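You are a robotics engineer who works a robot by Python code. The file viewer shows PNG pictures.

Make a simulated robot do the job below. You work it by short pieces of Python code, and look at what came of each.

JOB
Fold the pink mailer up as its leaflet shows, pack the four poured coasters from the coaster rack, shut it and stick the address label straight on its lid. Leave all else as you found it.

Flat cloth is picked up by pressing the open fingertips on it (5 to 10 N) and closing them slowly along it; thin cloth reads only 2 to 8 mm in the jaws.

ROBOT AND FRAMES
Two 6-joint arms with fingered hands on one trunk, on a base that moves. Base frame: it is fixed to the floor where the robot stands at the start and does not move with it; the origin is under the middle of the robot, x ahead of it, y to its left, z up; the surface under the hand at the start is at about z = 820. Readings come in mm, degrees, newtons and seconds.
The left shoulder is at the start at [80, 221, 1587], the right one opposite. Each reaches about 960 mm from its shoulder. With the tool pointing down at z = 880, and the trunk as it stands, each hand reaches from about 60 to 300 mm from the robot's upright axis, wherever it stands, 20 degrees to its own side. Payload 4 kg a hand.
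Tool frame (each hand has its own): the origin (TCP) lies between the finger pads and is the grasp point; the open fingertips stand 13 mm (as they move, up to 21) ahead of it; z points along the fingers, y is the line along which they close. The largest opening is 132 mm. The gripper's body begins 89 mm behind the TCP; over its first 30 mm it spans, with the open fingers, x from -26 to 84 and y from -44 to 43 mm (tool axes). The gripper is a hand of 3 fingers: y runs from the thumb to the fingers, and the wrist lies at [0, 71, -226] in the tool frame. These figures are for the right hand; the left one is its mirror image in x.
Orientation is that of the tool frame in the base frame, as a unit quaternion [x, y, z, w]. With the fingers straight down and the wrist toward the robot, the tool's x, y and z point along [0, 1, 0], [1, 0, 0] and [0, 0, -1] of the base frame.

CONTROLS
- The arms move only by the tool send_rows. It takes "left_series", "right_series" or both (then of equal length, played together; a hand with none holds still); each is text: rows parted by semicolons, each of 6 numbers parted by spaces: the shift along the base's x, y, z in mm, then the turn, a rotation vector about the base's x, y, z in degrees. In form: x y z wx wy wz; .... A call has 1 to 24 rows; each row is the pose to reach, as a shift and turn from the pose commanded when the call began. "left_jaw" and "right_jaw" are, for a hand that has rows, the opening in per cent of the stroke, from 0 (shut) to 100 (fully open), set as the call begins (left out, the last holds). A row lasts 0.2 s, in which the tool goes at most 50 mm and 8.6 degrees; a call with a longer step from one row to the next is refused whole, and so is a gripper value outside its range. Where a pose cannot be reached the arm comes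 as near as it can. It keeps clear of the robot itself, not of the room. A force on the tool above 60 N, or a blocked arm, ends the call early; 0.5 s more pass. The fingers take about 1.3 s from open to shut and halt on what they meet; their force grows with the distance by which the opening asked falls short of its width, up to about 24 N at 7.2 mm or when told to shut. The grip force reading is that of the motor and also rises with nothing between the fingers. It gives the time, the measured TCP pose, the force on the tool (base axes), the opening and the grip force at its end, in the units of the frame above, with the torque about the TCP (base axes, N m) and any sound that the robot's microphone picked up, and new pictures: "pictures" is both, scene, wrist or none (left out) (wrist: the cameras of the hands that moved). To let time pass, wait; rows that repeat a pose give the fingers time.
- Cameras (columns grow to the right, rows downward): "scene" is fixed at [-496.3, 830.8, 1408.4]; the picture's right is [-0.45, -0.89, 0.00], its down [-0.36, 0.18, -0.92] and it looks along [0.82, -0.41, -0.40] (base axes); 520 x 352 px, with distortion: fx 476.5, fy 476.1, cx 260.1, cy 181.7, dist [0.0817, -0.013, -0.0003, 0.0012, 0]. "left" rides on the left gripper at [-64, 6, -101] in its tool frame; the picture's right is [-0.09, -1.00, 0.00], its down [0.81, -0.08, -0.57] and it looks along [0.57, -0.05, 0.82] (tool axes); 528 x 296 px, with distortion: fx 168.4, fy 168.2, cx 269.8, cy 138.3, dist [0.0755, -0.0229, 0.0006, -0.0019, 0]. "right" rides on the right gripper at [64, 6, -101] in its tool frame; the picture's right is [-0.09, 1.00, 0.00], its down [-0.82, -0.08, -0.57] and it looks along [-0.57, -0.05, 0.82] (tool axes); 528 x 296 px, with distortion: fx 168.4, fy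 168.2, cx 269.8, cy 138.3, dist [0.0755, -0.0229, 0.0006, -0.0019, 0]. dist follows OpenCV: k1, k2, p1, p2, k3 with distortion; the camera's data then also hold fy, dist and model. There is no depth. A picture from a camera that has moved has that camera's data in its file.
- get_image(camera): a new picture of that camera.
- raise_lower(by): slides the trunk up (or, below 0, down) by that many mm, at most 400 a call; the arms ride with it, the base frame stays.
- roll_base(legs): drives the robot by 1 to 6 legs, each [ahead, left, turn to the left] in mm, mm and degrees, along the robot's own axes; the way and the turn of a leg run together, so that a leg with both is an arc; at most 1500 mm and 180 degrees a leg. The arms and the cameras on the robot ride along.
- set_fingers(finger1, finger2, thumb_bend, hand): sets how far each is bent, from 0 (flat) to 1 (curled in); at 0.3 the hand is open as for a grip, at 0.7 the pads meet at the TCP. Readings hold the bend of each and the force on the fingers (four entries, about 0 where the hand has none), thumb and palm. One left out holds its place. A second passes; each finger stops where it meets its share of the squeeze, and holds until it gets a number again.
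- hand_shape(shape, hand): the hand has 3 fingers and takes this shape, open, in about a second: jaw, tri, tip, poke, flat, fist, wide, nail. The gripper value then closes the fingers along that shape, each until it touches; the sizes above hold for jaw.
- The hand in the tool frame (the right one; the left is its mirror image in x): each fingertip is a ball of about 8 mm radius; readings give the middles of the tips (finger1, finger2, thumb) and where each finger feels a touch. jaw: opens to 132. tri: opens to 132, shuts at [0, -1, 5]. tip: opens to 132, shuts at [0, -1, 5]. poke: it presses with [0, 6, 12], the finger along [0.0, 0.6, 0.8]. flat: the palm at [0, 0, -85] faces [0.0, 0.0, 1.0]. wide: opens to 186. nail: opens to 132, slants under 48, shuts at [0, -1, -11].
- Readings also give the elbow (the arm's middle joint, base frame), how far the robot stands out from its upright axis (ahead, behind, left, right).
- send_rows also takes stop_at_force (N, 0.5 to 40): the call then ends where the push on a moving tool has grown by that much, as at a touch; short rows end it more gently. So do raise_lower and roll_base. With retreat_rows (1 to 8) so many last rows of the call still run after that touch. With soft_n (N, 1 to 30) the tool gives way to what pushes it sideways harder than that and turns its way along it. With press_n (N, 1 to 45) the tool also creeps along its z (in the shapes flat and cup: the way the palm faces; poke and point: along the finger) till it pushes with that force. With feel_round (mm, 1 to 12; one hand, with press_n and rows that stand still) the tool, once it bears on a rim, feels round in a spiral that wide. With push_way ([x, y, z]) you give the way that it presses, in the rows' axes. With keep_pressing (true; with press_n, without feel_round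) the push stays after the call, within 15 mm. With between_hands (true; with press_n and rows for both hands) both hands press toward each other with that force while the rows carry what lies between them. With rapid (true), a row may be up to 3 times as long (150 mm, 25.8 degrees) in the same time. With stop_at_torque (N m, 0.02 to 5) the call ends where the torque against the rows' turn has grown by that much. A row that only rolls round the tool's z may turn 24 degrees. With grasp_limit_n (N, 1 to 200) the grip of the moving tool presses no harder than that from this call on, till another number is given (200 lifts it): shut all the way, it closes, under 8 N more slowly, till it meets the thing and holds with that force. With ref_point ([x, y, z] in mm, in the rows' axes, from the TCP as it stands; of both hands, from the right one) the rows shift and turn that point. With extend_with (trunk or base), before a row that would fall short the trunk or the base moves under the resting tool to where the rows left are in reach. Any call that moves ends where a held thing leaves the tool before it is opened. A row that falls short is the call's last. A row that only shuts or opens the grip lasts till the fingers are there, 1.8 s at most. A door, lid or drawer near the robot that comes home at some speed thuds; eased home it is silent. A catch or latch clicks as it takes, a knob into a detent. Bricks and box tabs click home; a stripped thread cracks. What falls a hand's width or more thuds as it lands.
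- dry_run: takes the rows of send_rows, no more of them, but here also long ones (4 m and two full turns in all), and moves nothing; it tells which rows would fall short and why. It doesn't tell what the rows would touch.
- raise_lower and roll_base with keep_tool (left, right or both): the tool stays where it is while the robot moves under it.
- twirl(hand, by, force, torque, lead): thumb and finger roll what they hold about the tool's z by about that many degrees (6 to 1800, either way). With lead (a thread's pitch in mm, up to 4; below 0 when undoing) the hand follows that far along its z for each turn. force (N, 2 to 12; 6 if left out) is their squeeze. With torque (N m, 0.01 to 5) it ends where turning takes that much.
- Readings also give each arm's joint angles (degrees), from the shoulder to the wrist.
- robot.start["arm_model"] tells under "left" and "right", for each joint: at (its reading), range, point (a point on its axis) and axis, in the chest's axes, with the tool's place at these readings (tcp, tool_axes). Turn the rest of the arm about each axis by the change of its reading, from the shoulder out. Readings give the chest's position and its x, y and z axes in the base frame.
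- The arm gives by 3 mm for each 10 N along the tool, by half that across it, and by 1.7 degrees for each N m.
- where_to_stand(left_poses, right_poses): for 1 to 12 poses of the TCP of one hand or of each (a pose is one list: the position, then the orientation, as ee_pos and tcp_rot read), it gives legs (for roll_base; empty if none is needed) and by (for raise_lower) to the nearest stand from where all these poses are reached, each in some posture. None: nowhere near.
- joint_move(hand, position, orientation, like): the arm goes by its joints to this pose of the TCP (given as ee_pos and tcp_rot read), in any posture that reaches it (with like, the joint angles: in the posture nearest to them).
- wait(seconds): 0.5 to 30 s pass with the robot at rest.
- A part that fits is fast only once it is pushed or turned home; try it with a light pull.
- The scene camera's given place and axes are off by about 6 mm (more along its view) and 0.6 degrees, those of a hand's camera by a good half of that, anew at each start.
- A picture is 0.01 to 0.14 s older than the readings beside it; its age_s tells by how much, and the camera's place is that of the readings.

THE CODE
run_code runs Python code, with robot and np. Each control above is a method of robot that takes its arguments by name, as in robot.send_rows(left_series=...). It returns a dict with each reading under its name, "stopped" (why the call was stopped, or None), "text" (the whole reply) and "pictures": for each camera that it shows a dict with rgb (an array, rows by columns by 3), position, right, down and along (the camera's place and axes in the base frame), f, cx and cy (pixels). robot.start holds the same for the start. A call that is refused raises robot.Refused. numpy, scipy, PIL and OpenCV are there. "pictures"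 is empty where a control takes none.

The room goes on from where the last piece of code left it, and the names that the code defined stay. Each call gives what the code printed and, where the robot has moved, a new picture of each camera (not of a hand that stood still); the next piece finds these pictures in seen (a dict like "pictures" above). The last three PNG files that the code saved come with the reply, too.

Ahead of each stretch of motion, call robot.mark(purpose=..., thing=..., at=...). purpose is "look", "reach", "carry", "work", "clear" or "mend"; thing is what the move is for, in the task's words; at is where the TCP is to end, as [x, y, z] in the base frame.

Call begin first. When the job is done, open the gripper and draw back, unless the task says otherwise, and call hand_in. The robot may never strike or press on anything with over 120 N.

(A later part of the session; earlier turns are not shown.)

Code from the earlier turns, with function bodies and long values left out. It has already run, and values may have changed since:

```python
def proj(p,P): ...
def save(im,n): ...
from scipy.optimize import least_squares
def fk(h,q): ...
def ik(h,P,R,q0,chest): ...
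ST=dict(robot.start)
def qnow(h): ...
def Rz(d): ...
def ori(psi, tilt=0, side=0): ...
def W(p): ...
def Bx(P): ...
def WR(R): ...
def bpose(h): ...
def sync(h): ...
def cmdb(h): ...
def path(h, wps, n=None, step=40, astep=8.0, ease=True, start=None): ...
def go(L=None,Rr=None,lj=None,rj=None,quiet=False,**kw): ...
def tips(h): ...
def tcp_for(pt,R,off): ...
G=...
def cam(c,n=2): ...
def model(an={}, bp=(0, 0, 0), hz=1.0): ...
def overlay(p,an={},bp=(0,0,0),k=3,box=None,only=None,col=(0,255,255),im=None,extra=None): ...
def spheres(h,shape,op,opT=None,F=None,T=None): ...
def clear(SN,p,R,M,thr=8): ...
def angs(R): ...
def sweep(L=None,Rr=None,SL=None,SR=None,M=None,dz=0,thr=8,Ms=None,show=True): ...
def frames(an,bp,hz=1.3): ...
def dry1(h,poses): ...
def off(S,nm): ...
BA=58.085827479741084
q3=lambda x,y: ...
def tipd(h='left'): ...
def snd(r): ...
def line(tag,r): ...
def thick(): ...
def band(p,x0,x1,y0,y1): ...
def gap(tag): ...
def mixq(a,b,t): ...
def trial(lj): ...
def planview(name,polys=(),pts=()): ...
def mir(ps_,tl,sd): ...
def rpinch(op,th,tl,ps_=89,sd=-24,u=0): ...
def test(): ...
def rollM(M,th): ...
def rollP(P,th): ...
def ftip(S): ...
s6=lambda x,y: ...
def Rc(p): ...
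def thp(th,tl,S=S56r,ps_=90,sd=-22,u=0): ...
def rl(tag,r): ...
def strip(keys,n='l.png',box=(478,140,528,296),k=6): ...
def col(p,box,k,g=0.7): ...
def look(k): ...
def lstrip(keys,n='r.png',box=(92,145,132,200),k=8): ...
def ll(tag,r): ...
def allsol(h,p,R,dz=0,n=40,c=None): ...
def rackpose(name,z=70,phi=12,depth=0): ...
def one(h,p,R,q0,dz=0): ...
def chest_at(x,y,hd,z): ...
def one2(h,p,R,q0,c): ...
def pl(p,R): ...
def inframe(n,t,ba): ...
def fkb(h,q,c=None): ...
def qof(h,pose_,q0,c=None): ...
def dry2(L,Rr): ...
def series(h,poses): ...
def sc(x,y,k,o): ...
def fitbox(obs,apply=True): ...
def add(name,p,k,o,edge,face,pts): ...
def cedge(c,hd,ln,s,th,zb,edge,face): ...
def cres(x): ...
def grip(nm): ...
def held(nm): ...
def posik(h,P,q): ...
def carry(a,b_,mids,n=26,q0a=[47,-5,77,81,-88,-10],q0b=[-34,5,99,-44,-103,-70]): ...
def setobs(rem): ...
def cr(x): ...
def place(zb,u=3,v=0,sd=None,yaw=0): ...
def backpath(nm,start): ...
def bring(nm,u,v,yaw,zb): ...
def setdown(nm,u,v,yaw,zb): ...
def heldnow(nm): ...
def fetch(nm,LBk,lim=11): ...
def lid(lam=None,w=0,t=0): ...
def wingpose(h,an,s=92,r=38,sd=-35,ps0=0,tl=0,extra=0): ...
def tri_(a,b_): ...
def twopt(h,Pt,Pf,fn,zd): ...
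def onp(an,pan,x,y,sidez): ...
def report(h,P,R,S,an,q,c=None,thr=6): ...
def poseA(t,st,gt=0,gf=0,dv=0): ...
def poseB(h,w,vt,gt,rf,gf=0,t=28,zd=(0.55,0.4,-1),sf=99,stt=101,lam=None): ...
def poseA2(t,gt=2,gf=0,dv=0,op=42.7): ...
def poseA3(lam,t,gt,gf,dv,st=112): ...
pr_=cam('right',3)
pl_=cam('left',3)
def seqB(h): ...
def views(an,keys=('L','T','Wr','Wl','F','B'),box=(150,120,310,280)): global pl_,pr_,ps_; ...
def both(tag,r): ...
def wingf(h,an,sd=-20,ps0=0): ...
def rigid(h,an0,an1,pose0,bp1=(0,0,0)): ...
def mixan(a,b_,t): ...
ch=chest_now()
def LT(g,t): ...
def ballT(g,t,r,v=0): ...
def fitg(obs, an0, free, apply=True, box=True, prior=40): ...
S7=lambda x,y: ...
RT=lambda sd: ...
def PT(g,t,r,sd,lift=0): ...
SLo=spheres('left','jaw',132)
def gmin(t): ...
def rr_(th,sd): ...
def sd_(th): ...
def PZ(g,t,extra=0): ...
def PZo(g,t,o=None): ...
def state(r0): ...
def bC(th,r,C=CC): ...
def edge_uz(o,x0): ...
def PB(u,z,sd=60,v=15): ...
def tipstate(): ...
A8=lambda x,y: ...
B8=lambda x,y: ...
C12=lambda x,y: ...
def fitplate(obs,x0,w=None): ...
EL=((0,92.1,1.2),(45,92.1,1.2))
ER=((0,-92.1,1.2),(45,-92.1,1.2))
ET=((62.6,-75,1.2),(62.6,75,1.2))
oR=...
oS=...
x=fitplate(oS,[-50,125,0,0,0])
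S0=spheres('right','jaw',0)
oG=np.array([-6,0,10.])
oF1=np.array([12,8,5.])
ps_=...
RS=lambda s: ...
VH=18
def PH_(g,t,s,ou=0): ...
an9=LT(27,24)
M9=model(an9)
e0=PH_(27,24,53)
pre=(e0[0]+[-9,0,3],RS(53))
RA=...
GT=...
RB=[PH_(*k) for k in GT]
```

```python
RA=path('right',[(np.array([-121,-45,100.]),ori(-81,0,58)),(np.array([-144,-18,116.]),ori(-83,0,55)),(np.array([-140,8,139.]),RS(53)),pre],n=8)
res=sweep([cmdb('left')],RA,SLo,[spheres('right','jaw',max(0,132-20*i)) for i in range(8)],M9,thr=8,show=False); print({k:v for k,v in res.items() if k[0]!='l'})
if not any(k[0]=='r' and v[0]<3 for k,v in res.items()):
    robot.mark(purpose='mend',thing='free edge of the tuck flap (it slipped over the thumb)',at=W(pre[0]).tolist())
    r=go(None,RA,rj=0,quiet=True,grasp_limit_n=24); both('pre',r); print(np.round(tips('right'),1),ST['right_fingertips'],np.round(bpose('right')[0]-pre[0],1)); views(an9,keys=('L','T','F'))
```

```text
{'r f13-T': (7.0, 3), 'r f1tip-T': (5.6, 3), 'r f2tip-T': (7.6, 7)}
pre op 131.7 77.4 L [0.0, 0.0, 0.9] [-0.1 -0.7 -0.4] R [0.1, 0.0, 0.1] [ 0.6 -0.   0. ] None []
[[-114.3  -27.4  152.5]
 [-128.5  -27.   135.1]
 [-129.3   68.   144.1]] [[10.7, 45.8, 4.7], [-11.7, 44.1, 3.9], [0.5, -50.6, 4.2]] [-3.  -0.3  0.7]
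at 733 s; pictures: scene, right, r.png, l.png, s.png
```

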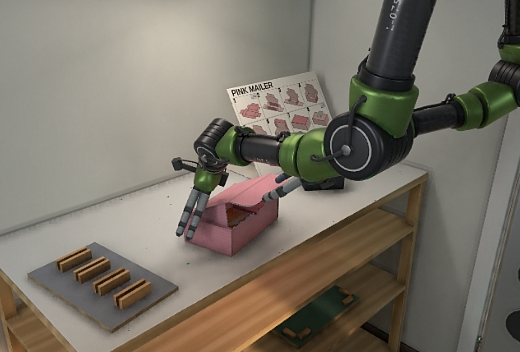

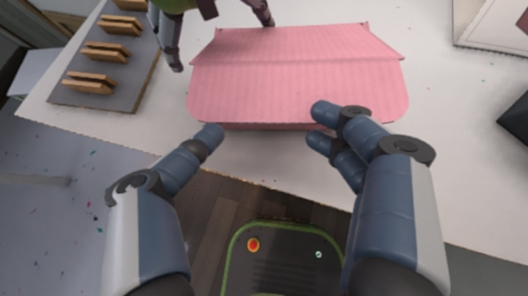

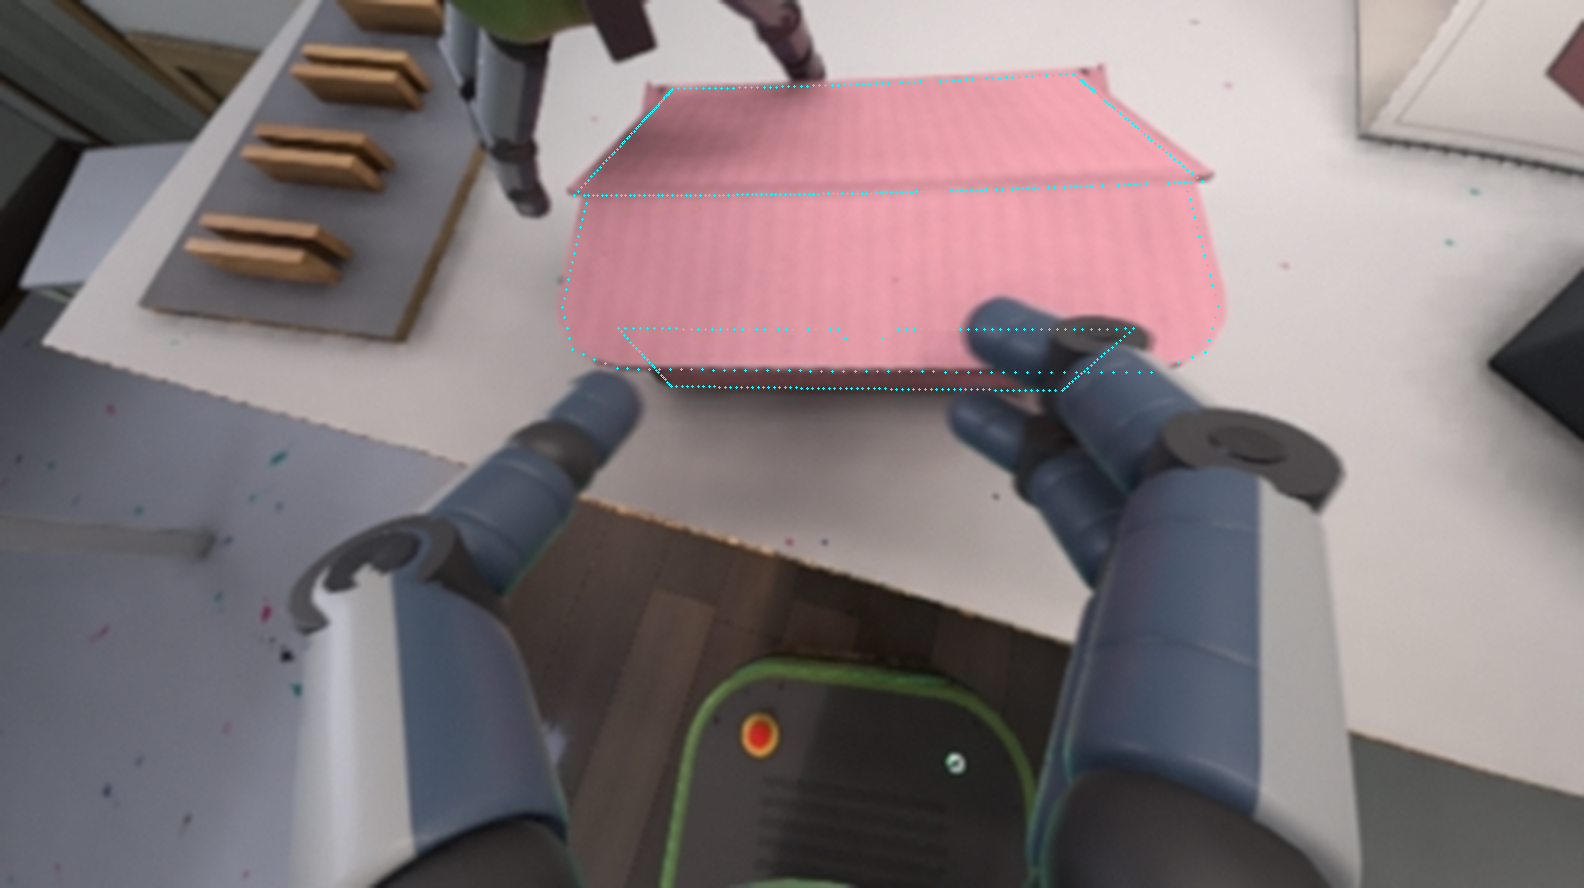

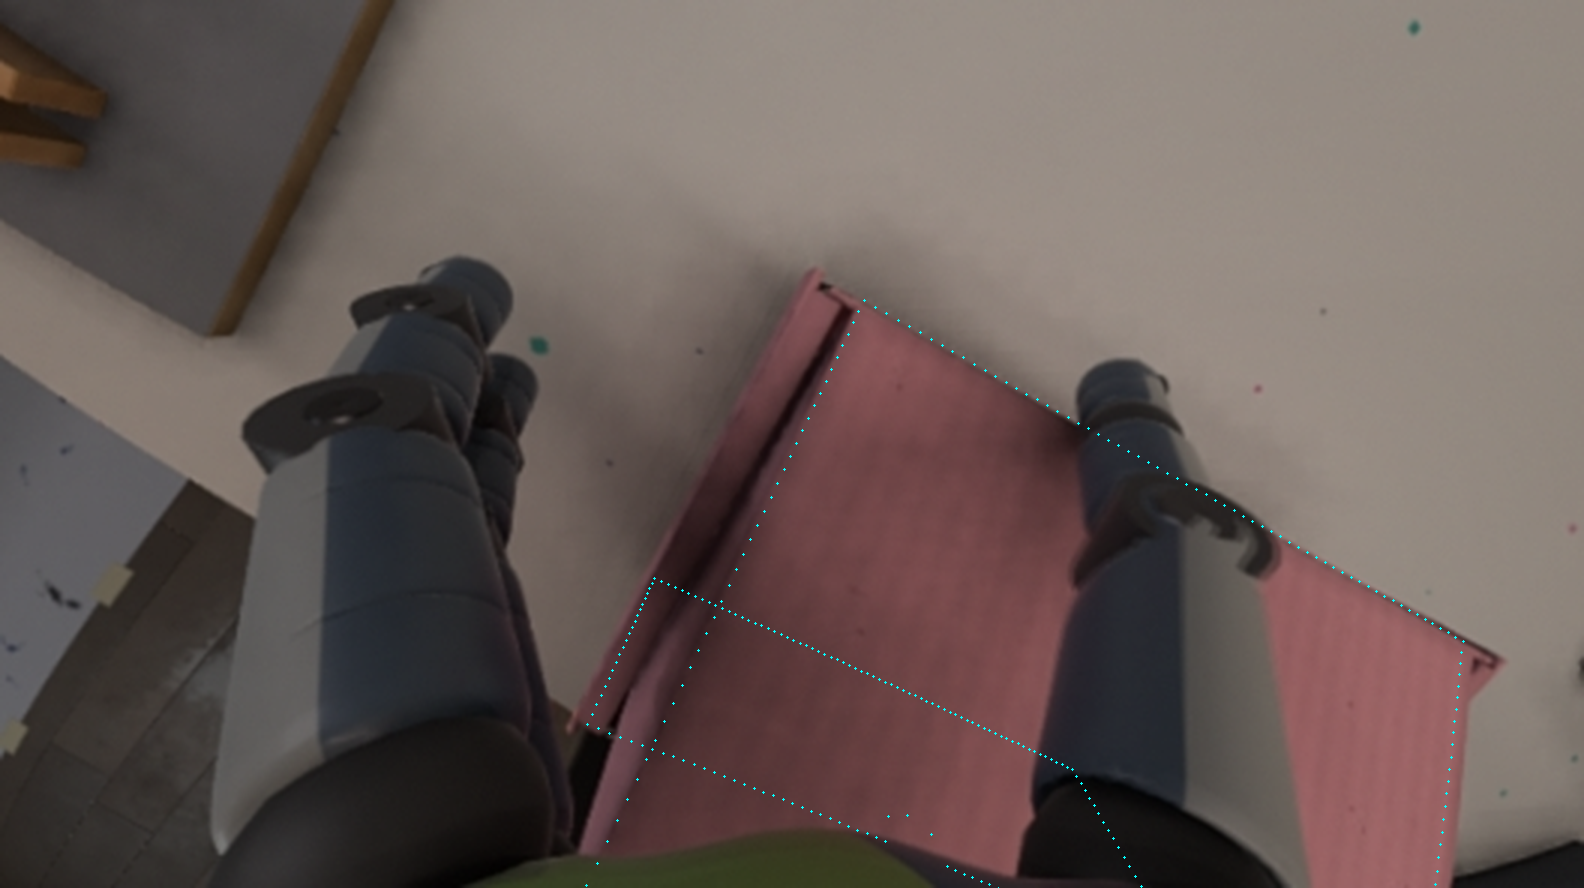

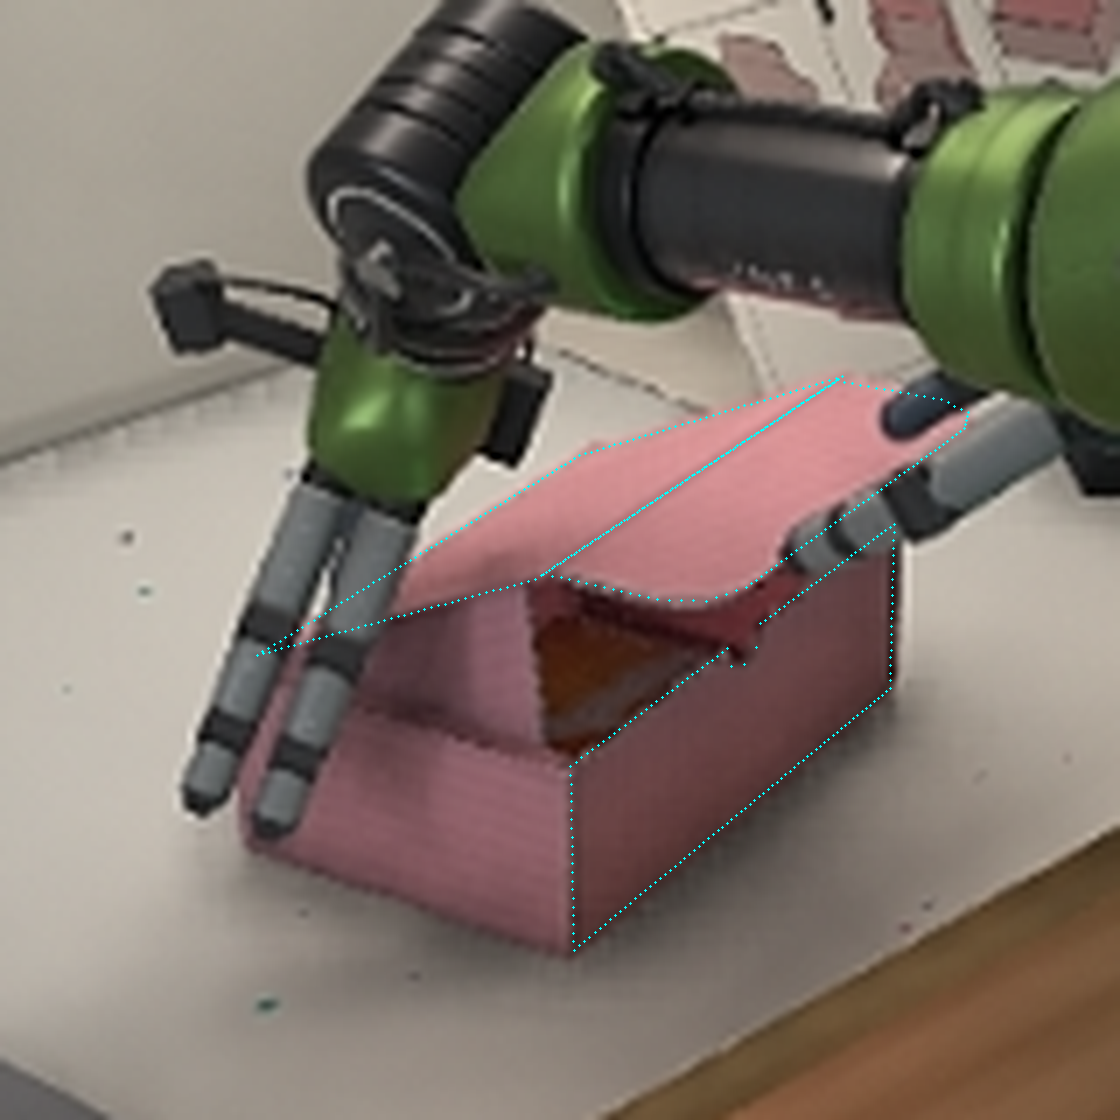

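```python
robot.mark(purpose='work',thing='tuck flap of the pink mailer (fold it in)',at=W(RB[-1][0]).tolist())
r=go(None,[cmdb('right')],rj=0,quiet=True,grasp_limit_n=200); both('shut',r); print(ST['right_fingertips'])
if ST['right_opening']<6:
    sh=[np.array([0,0,-3.]),np.array([0,0,-2.5]),np.array([0,0,-1.5])]+[np.array([0,0,-1.])]*7
    RBs=[(pre[0]+[4,0,-5.5],pre[1])]+[(p+d,R) for (p,R),d in zip(RB,sh)]
    r=go(None,RBs[:6],quiet=True,stop_at_force=18); both('push1',r); print(np.round(tips('right'),1),np.round(tips('left')[2],1))
    if not r['stopped'] and (Rz(BA).T@ST['right_force'])[0]<-2.8:
        r=go(None,RBs[6:],quiet=True,stop_at_force=15); both('push2',r); print(np.round(tips('right'),1),np.round(tips('left')[2],1),ST.get('right_touch'))
    an10=LT(32.5,111); views(an10,keys=('L','T','F'))
```

```text
shut op 130.0 33.6 L [0.0, 0.0, 0.8] [0.6 0.1 0.2] R [0.0, 0.0, 0.0] [-0.1 -0.2 -0.1] None []
[[12.3, 24.1, 4.9], [-11.7, 21.8, 4.6], [-0.1, -27.4, 3.8]]
at 734 s; pictures: scene, right
```

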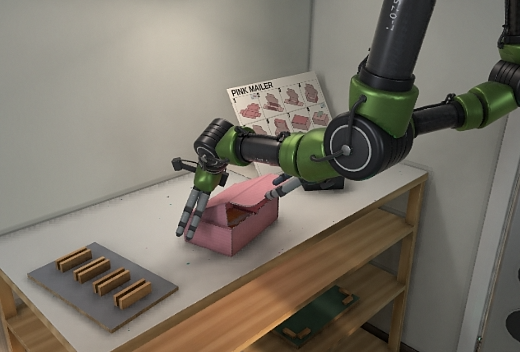

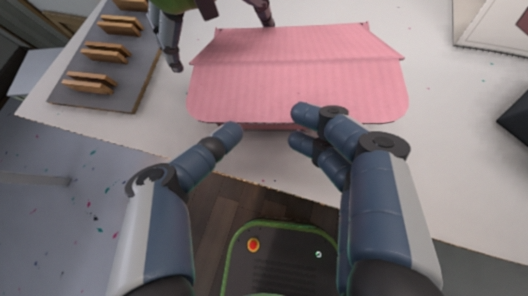

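```python
sh=[np.array([0,0,-3.]),np.array([0,0,-2.5]),np.array([0,0,-1.5])]+[np.array([0,0,-1.])]*7
RBs=[(p+d,R) for (p,R),d in zip(RB,sh)]
r=go(None,[(pre[0]+np.array([4,0,-5.5])*k/4,pre[1]) for k in(1,2,3,4)],rj=0,quiet=True); both('shut',r); print(ST['right_fingertips'],np.round(tips('right'),1))
if ST['right_opening']<6:
    r=go(None,RBs[:5],quiet=True,stop_at_force=18); both('push1',r); print(np.round(tips('right'),1),np.round(tips('left')[2],1))
    if not r['stopped'] and (Rz(BA).T@ST['right_force'])[0]<-2.8:
        r=go(None,RBs[5:],quiet=True,stop_at_force=15); both('push2',r); print(np.round(tips('right'),1),np.round(tips('left')[2],1),ST.get('right_touch'))
    an10=LT(32.5,111); views(an10,keys=('L','T','F'))
```

```text
shut op 132.2 0.2 L [0.1, 0.0, 0.8] [0.7 1.3 0.4] R [0.0, 0.0, 0.0] [-0.2 -0.1 -0.5] None []
[[11.7, 1.3, 3.4], [-12.0, 1.6, 4.0], [-0.3, -1.8, 0.3]] [[-113.1   17.1  147.3]
 [-126.7   15.5  128. ]
 [-123.    19.3  139.6]]
push1 op 132.2 0.2 L [0.1, 0.1, 4.2] [ 4.  -0.4  0.5] R [0.0, 0.0, 0.0] [-5.   0.7  0.6] None []
[[ -86.3   17.4  124.4]
 [-100.8   17.1  105.7]
 [ -96.3   19.6  117. ]] [79.6 30.4 67.1]
push2 op 132.2 0.2 L [0.0, 0.0, 3.9] [ 4.2 -0.1  0.9] R [0.0, 0.1, 0.0] [-3.7 -0.7  2.3] None []
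[[-58.5  18.6 107.8]
 [-75.7  16.9  91.3]
 [-68.1  18.5 101. ]] [78.  31.7 67.4] [None, None, [4.3, -73.3, 11.1]]
at 740 s; pictures: scene, right, r.png, l.png, s.png
```

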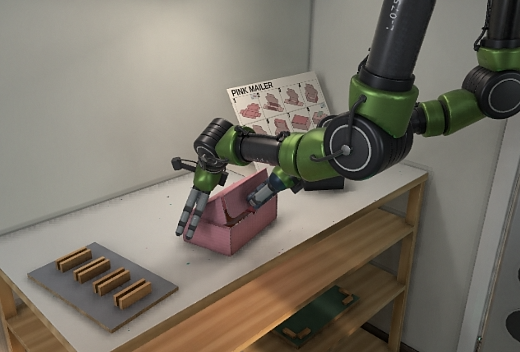

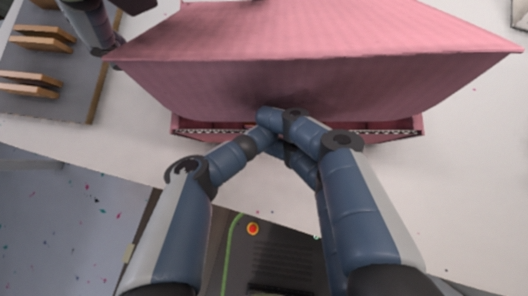

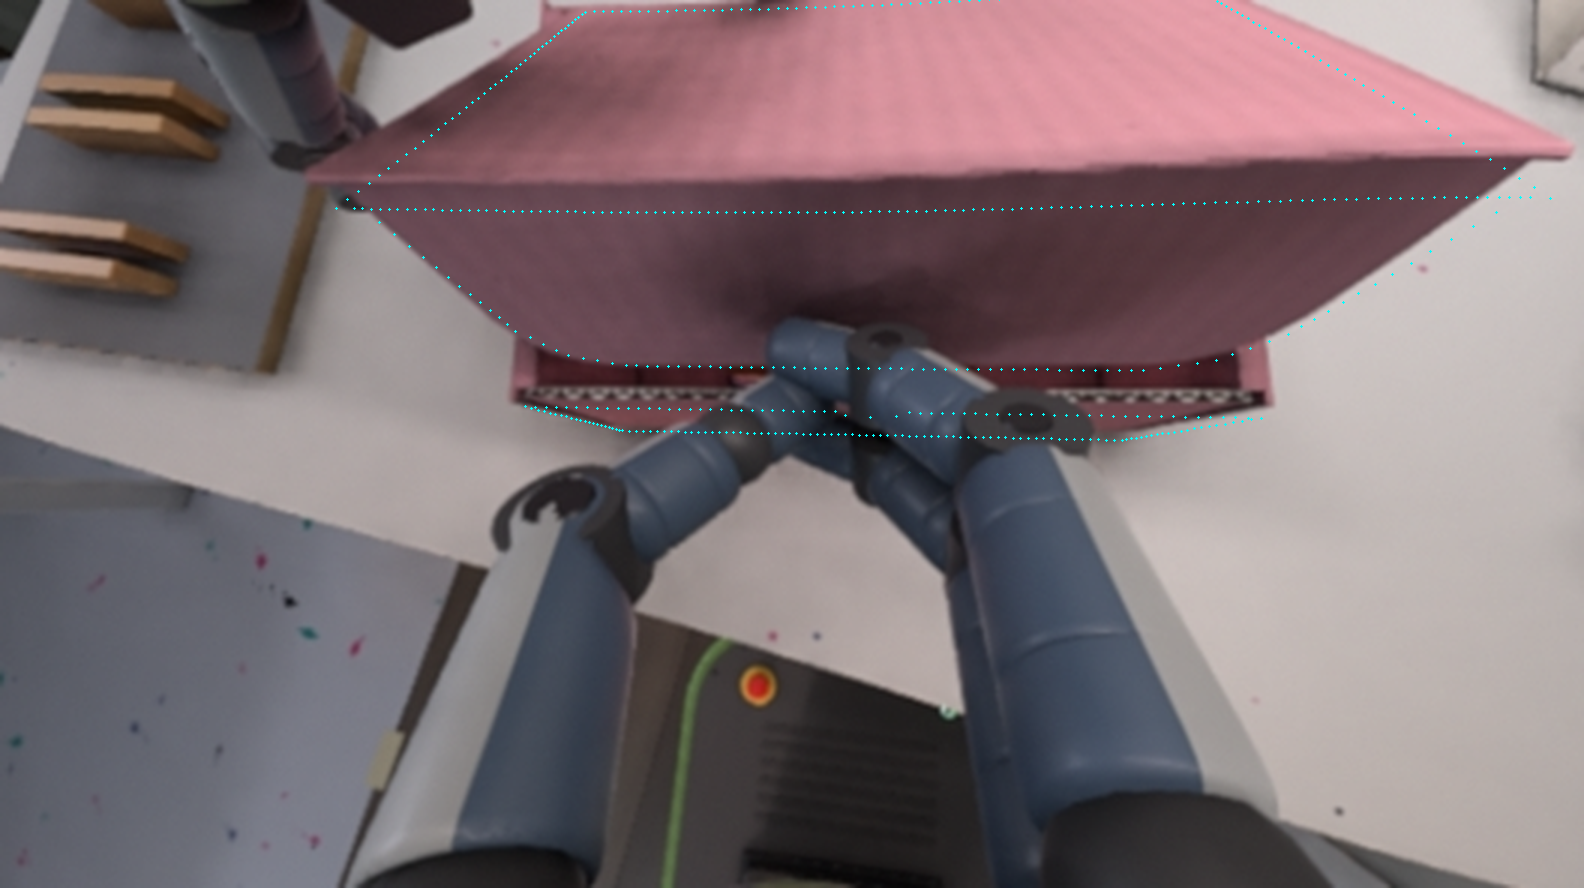

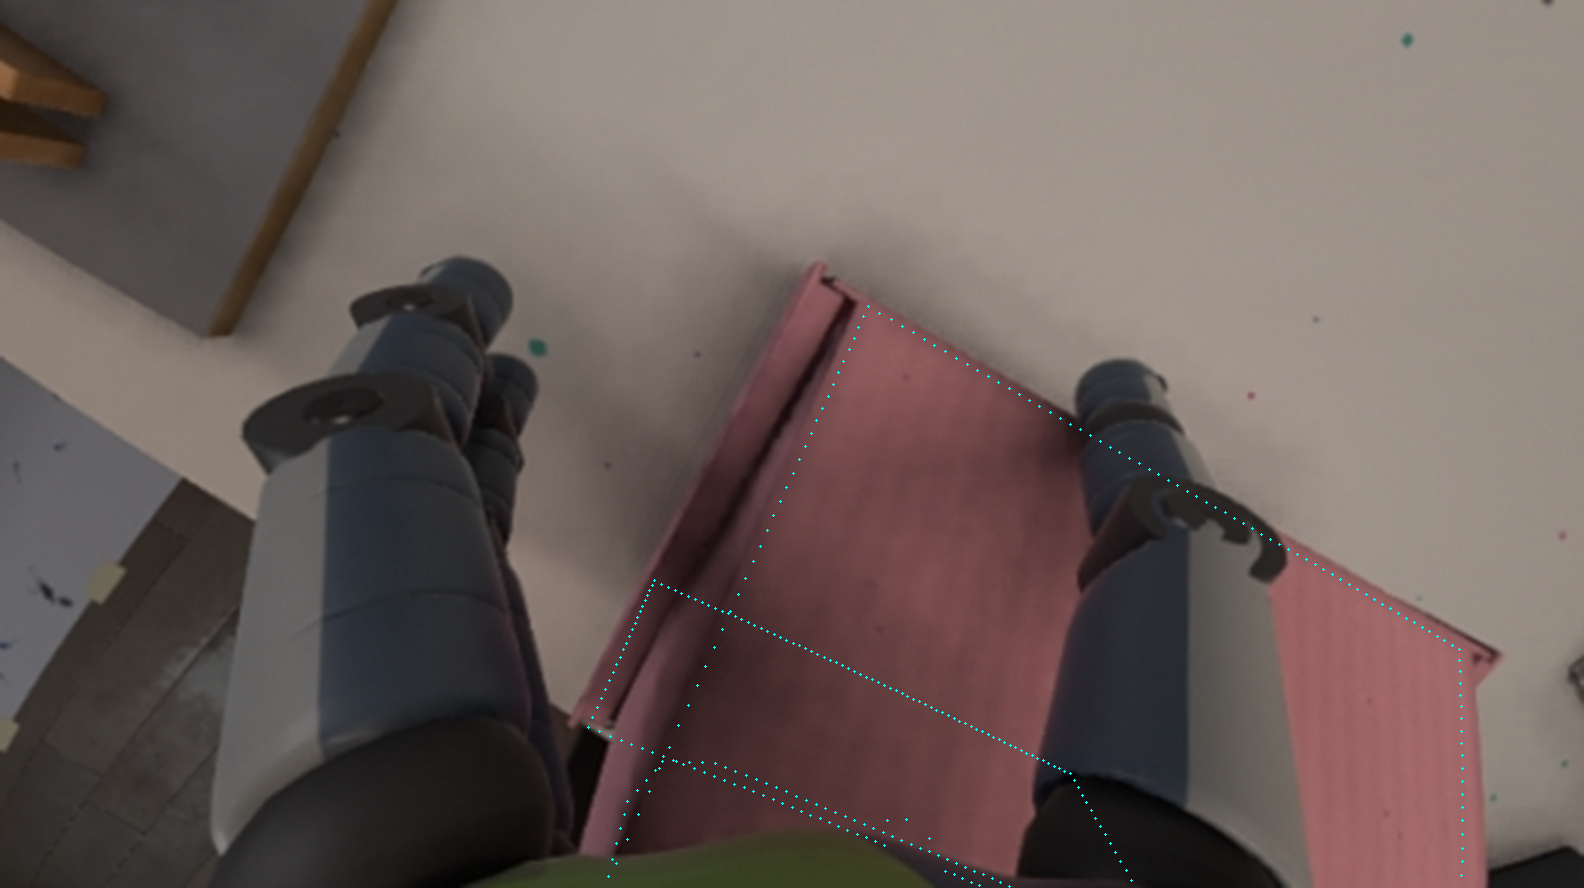

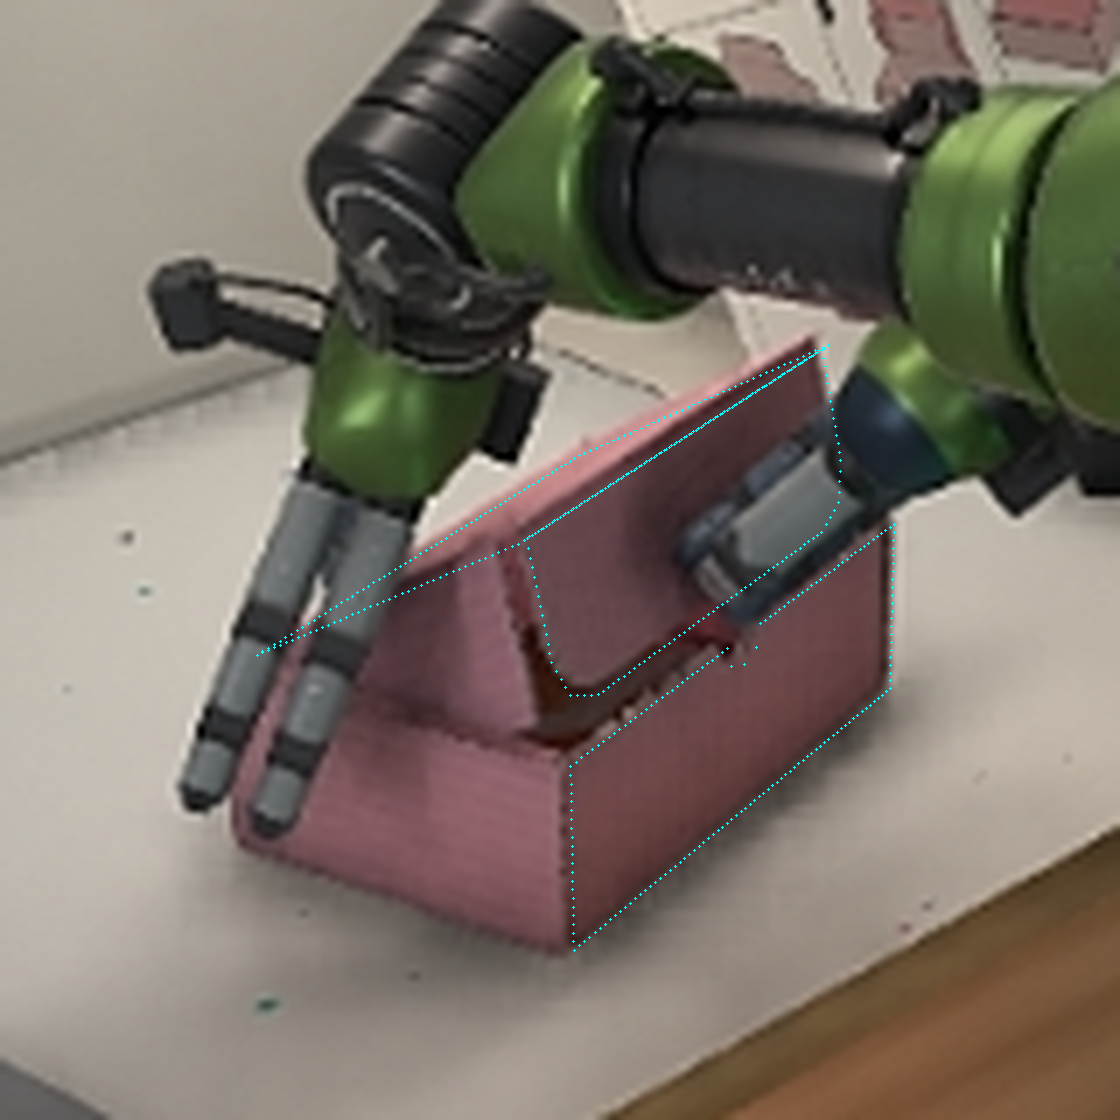

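```python
obs=[(pr_,q3(1273,405),None,(-68,-109.5,69.5)),(pr_,q3(512,402),None,(-68,109.5,69.5)),(pr_,q3(544,4),None,(68,109.5,70)),
 (pr_,q3(650,365),'T',(325.8,-72,0),(325.8,72,0)),(pr_,q3(1120,367),'T',(325.8,-72,0),(325.8,72,0)),
 (pr_,q3(1573,150),'L',(263.2,-97.8,0)),(pr_,q3(306,177),'L',(263.2,97.8,0)),(pr_,q3(440,265),'T',(270,92.1,0),(305,92.1,0)),(pr_,q3(1400,250),'T',(270,-92.1,0),(305,-92.1,0)),
 (pl_,q3(821,260),None,(68,109.5,70)),(pl_,q3(1505,656),None,(68,-109.5,70)),(pl_,q3(568,722),None,(-68,109.5,69.5)),
 (ps_,S7(563,956),None,(-68,109.5,0)),(ps_,S7(237,845),None,(68,109.5,0)),(ps_,S7(650,658),'T',(325.8,-72,1),(325.8,72,1)),(ps_,S7(650,441),'L',(263.2,-90,0),(263.2,90,0)),(ps_,S7(532,610),'T',(270,92.1,1),(305,92.1,1))]
an10=fitg(obs,LT(34,111),['L','T','F'])
print('tip',np.round(onp(an10,'T',G['tk'],10,0),1),'crease',np.round(onp(an10,'T',G['lid'],10,0),1))
Ti=np.linalg.inv(frames(an10,(0,0,0))['T']); print([np.round((Ti@np.r_[b_,1])[:3]-[G['lid'],0,1.2],1).tolist() for b_ in tips('right')]); print(np.round(tips('right'),1),np.round(tips('left')[2],1)); print(np.round(cmdb('right')[0]-bpose('right')[0],1),angs(bpose('right')[1]))
Mx=model(an10); ex={k:Mx[k] for k in('L','T','F')}
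save(overlay(pr_,extra=ex,k=4,box=(90,0,528,170)),'r.png'); save(overlay(ps_,extra=ex,k=10,box=(175,160,295,265)),'s.png')
```

```text
bp [2.8 1.1 0.5] {'L': 56.5, 'T': 109.4, 'F': 90.0} err [1.8, 1.6, 2.8, 0.0, 0.8, 0.3, 0.8, 1.4, 1.1, 0.2, 0.6, 1.0, 0.5, 0.7, 1.3, 0.2, 0.7]
tip [-56.7  10.   79.1] crease [-41.4  10.  139.9]
[[35.9, 18.1, -11.3], [56.1, 16.5, -23.9], [44.9, 18.0, -18.9]]
[[-61.1  18.1 107.8]
 [-78.3  16.5  91.3]
 [-70.7  18.  101. ]] [75.5 29.9 67.4]
[ 1.7 -0.9 -0.3] [-85, 0, 43]
at 740 s; pictures: r.png, s.png
```

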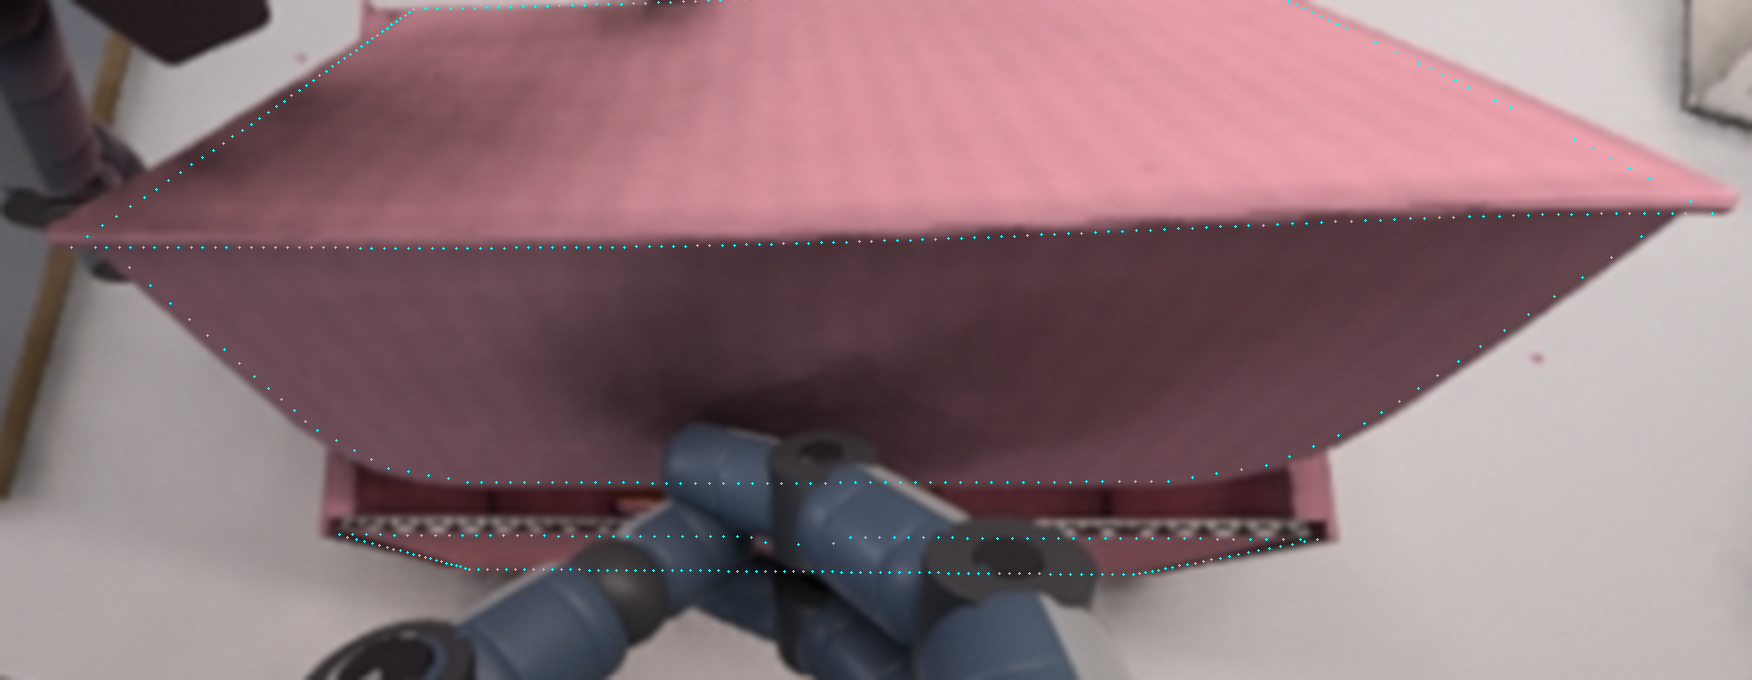

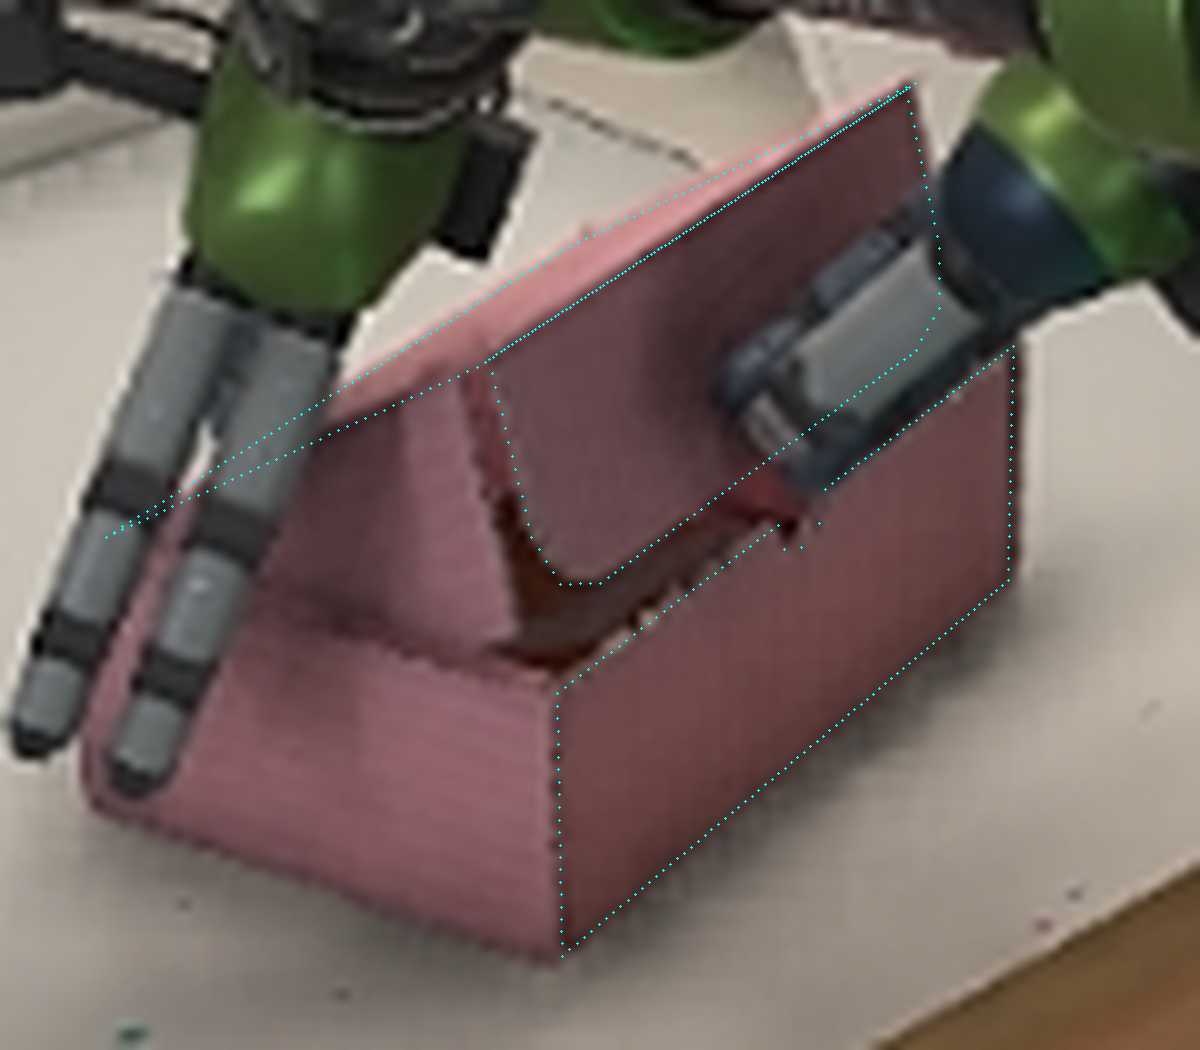

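```python
pc,Rc_=cmdb('right'); f10=tips('right')[0]; Hh=np.array([66.6,0,68.4])
def arcp(a,rad): return np.array([66.6-rad*np.cos(np.radians(a)),f10[1],68.4+rad*np.sin(np.radians(a))])
R5=[(pc+arcp(a,rad)-f10,Rc_) for a,rad in[(15.5,132),(13.3,131.3),(11,131.3),(8.7,131.6),(6.5,132.2)]]
robot.mark(purpose='work',thing='lid of the pink mailer (tuck flap inside the front wall)',at=W(R5[-1][0]).tolist())
r=go(None,R5,quiet=True,stop_at_force=8); both('lower',r); print(np.round(tips('right'),1))
pmid=cam('right',1)
if not r['stopped']:
    p5=cmdb('right')[0]
    r=go(None,[(p5+[-4,0,0],Rc_),(p5+[-9,0,0.5],Rc_),(p5+[-14,0,6],Rc_),(p5+[-15,0,20],Rc_)],quiet=True); both('ease',r); print(np.round(tips('right'),1))
an11=LT(22,102); views(an11,keys=('L','T','F'))
```

```text
lower op 131.4 0.2 L [0.0, 0.0, 3.8] [3.5 0.1 1.2] R [0.1, 0.1, 0.0] [-2.6 -0.9  1.7] None []
[[-63.9  18.4  83.7]
 [-81.1  16.8  67.1]
 [-73.5  18.3  76.8]]
ease op 131.9 0.2 L [0.0, 0.1, 2.1] [0.8 0.8 2.2] R [0.1, 0.1, 0.0] [ 0.6 -0.  -0.3] None []
[[-79.4  16.8 100.4]
 [-96.6  15.2  83.9]
 [-89.   16.7  93.6]]
at 743 s; pictures: scene, right, r.png, l.png, s.png
```

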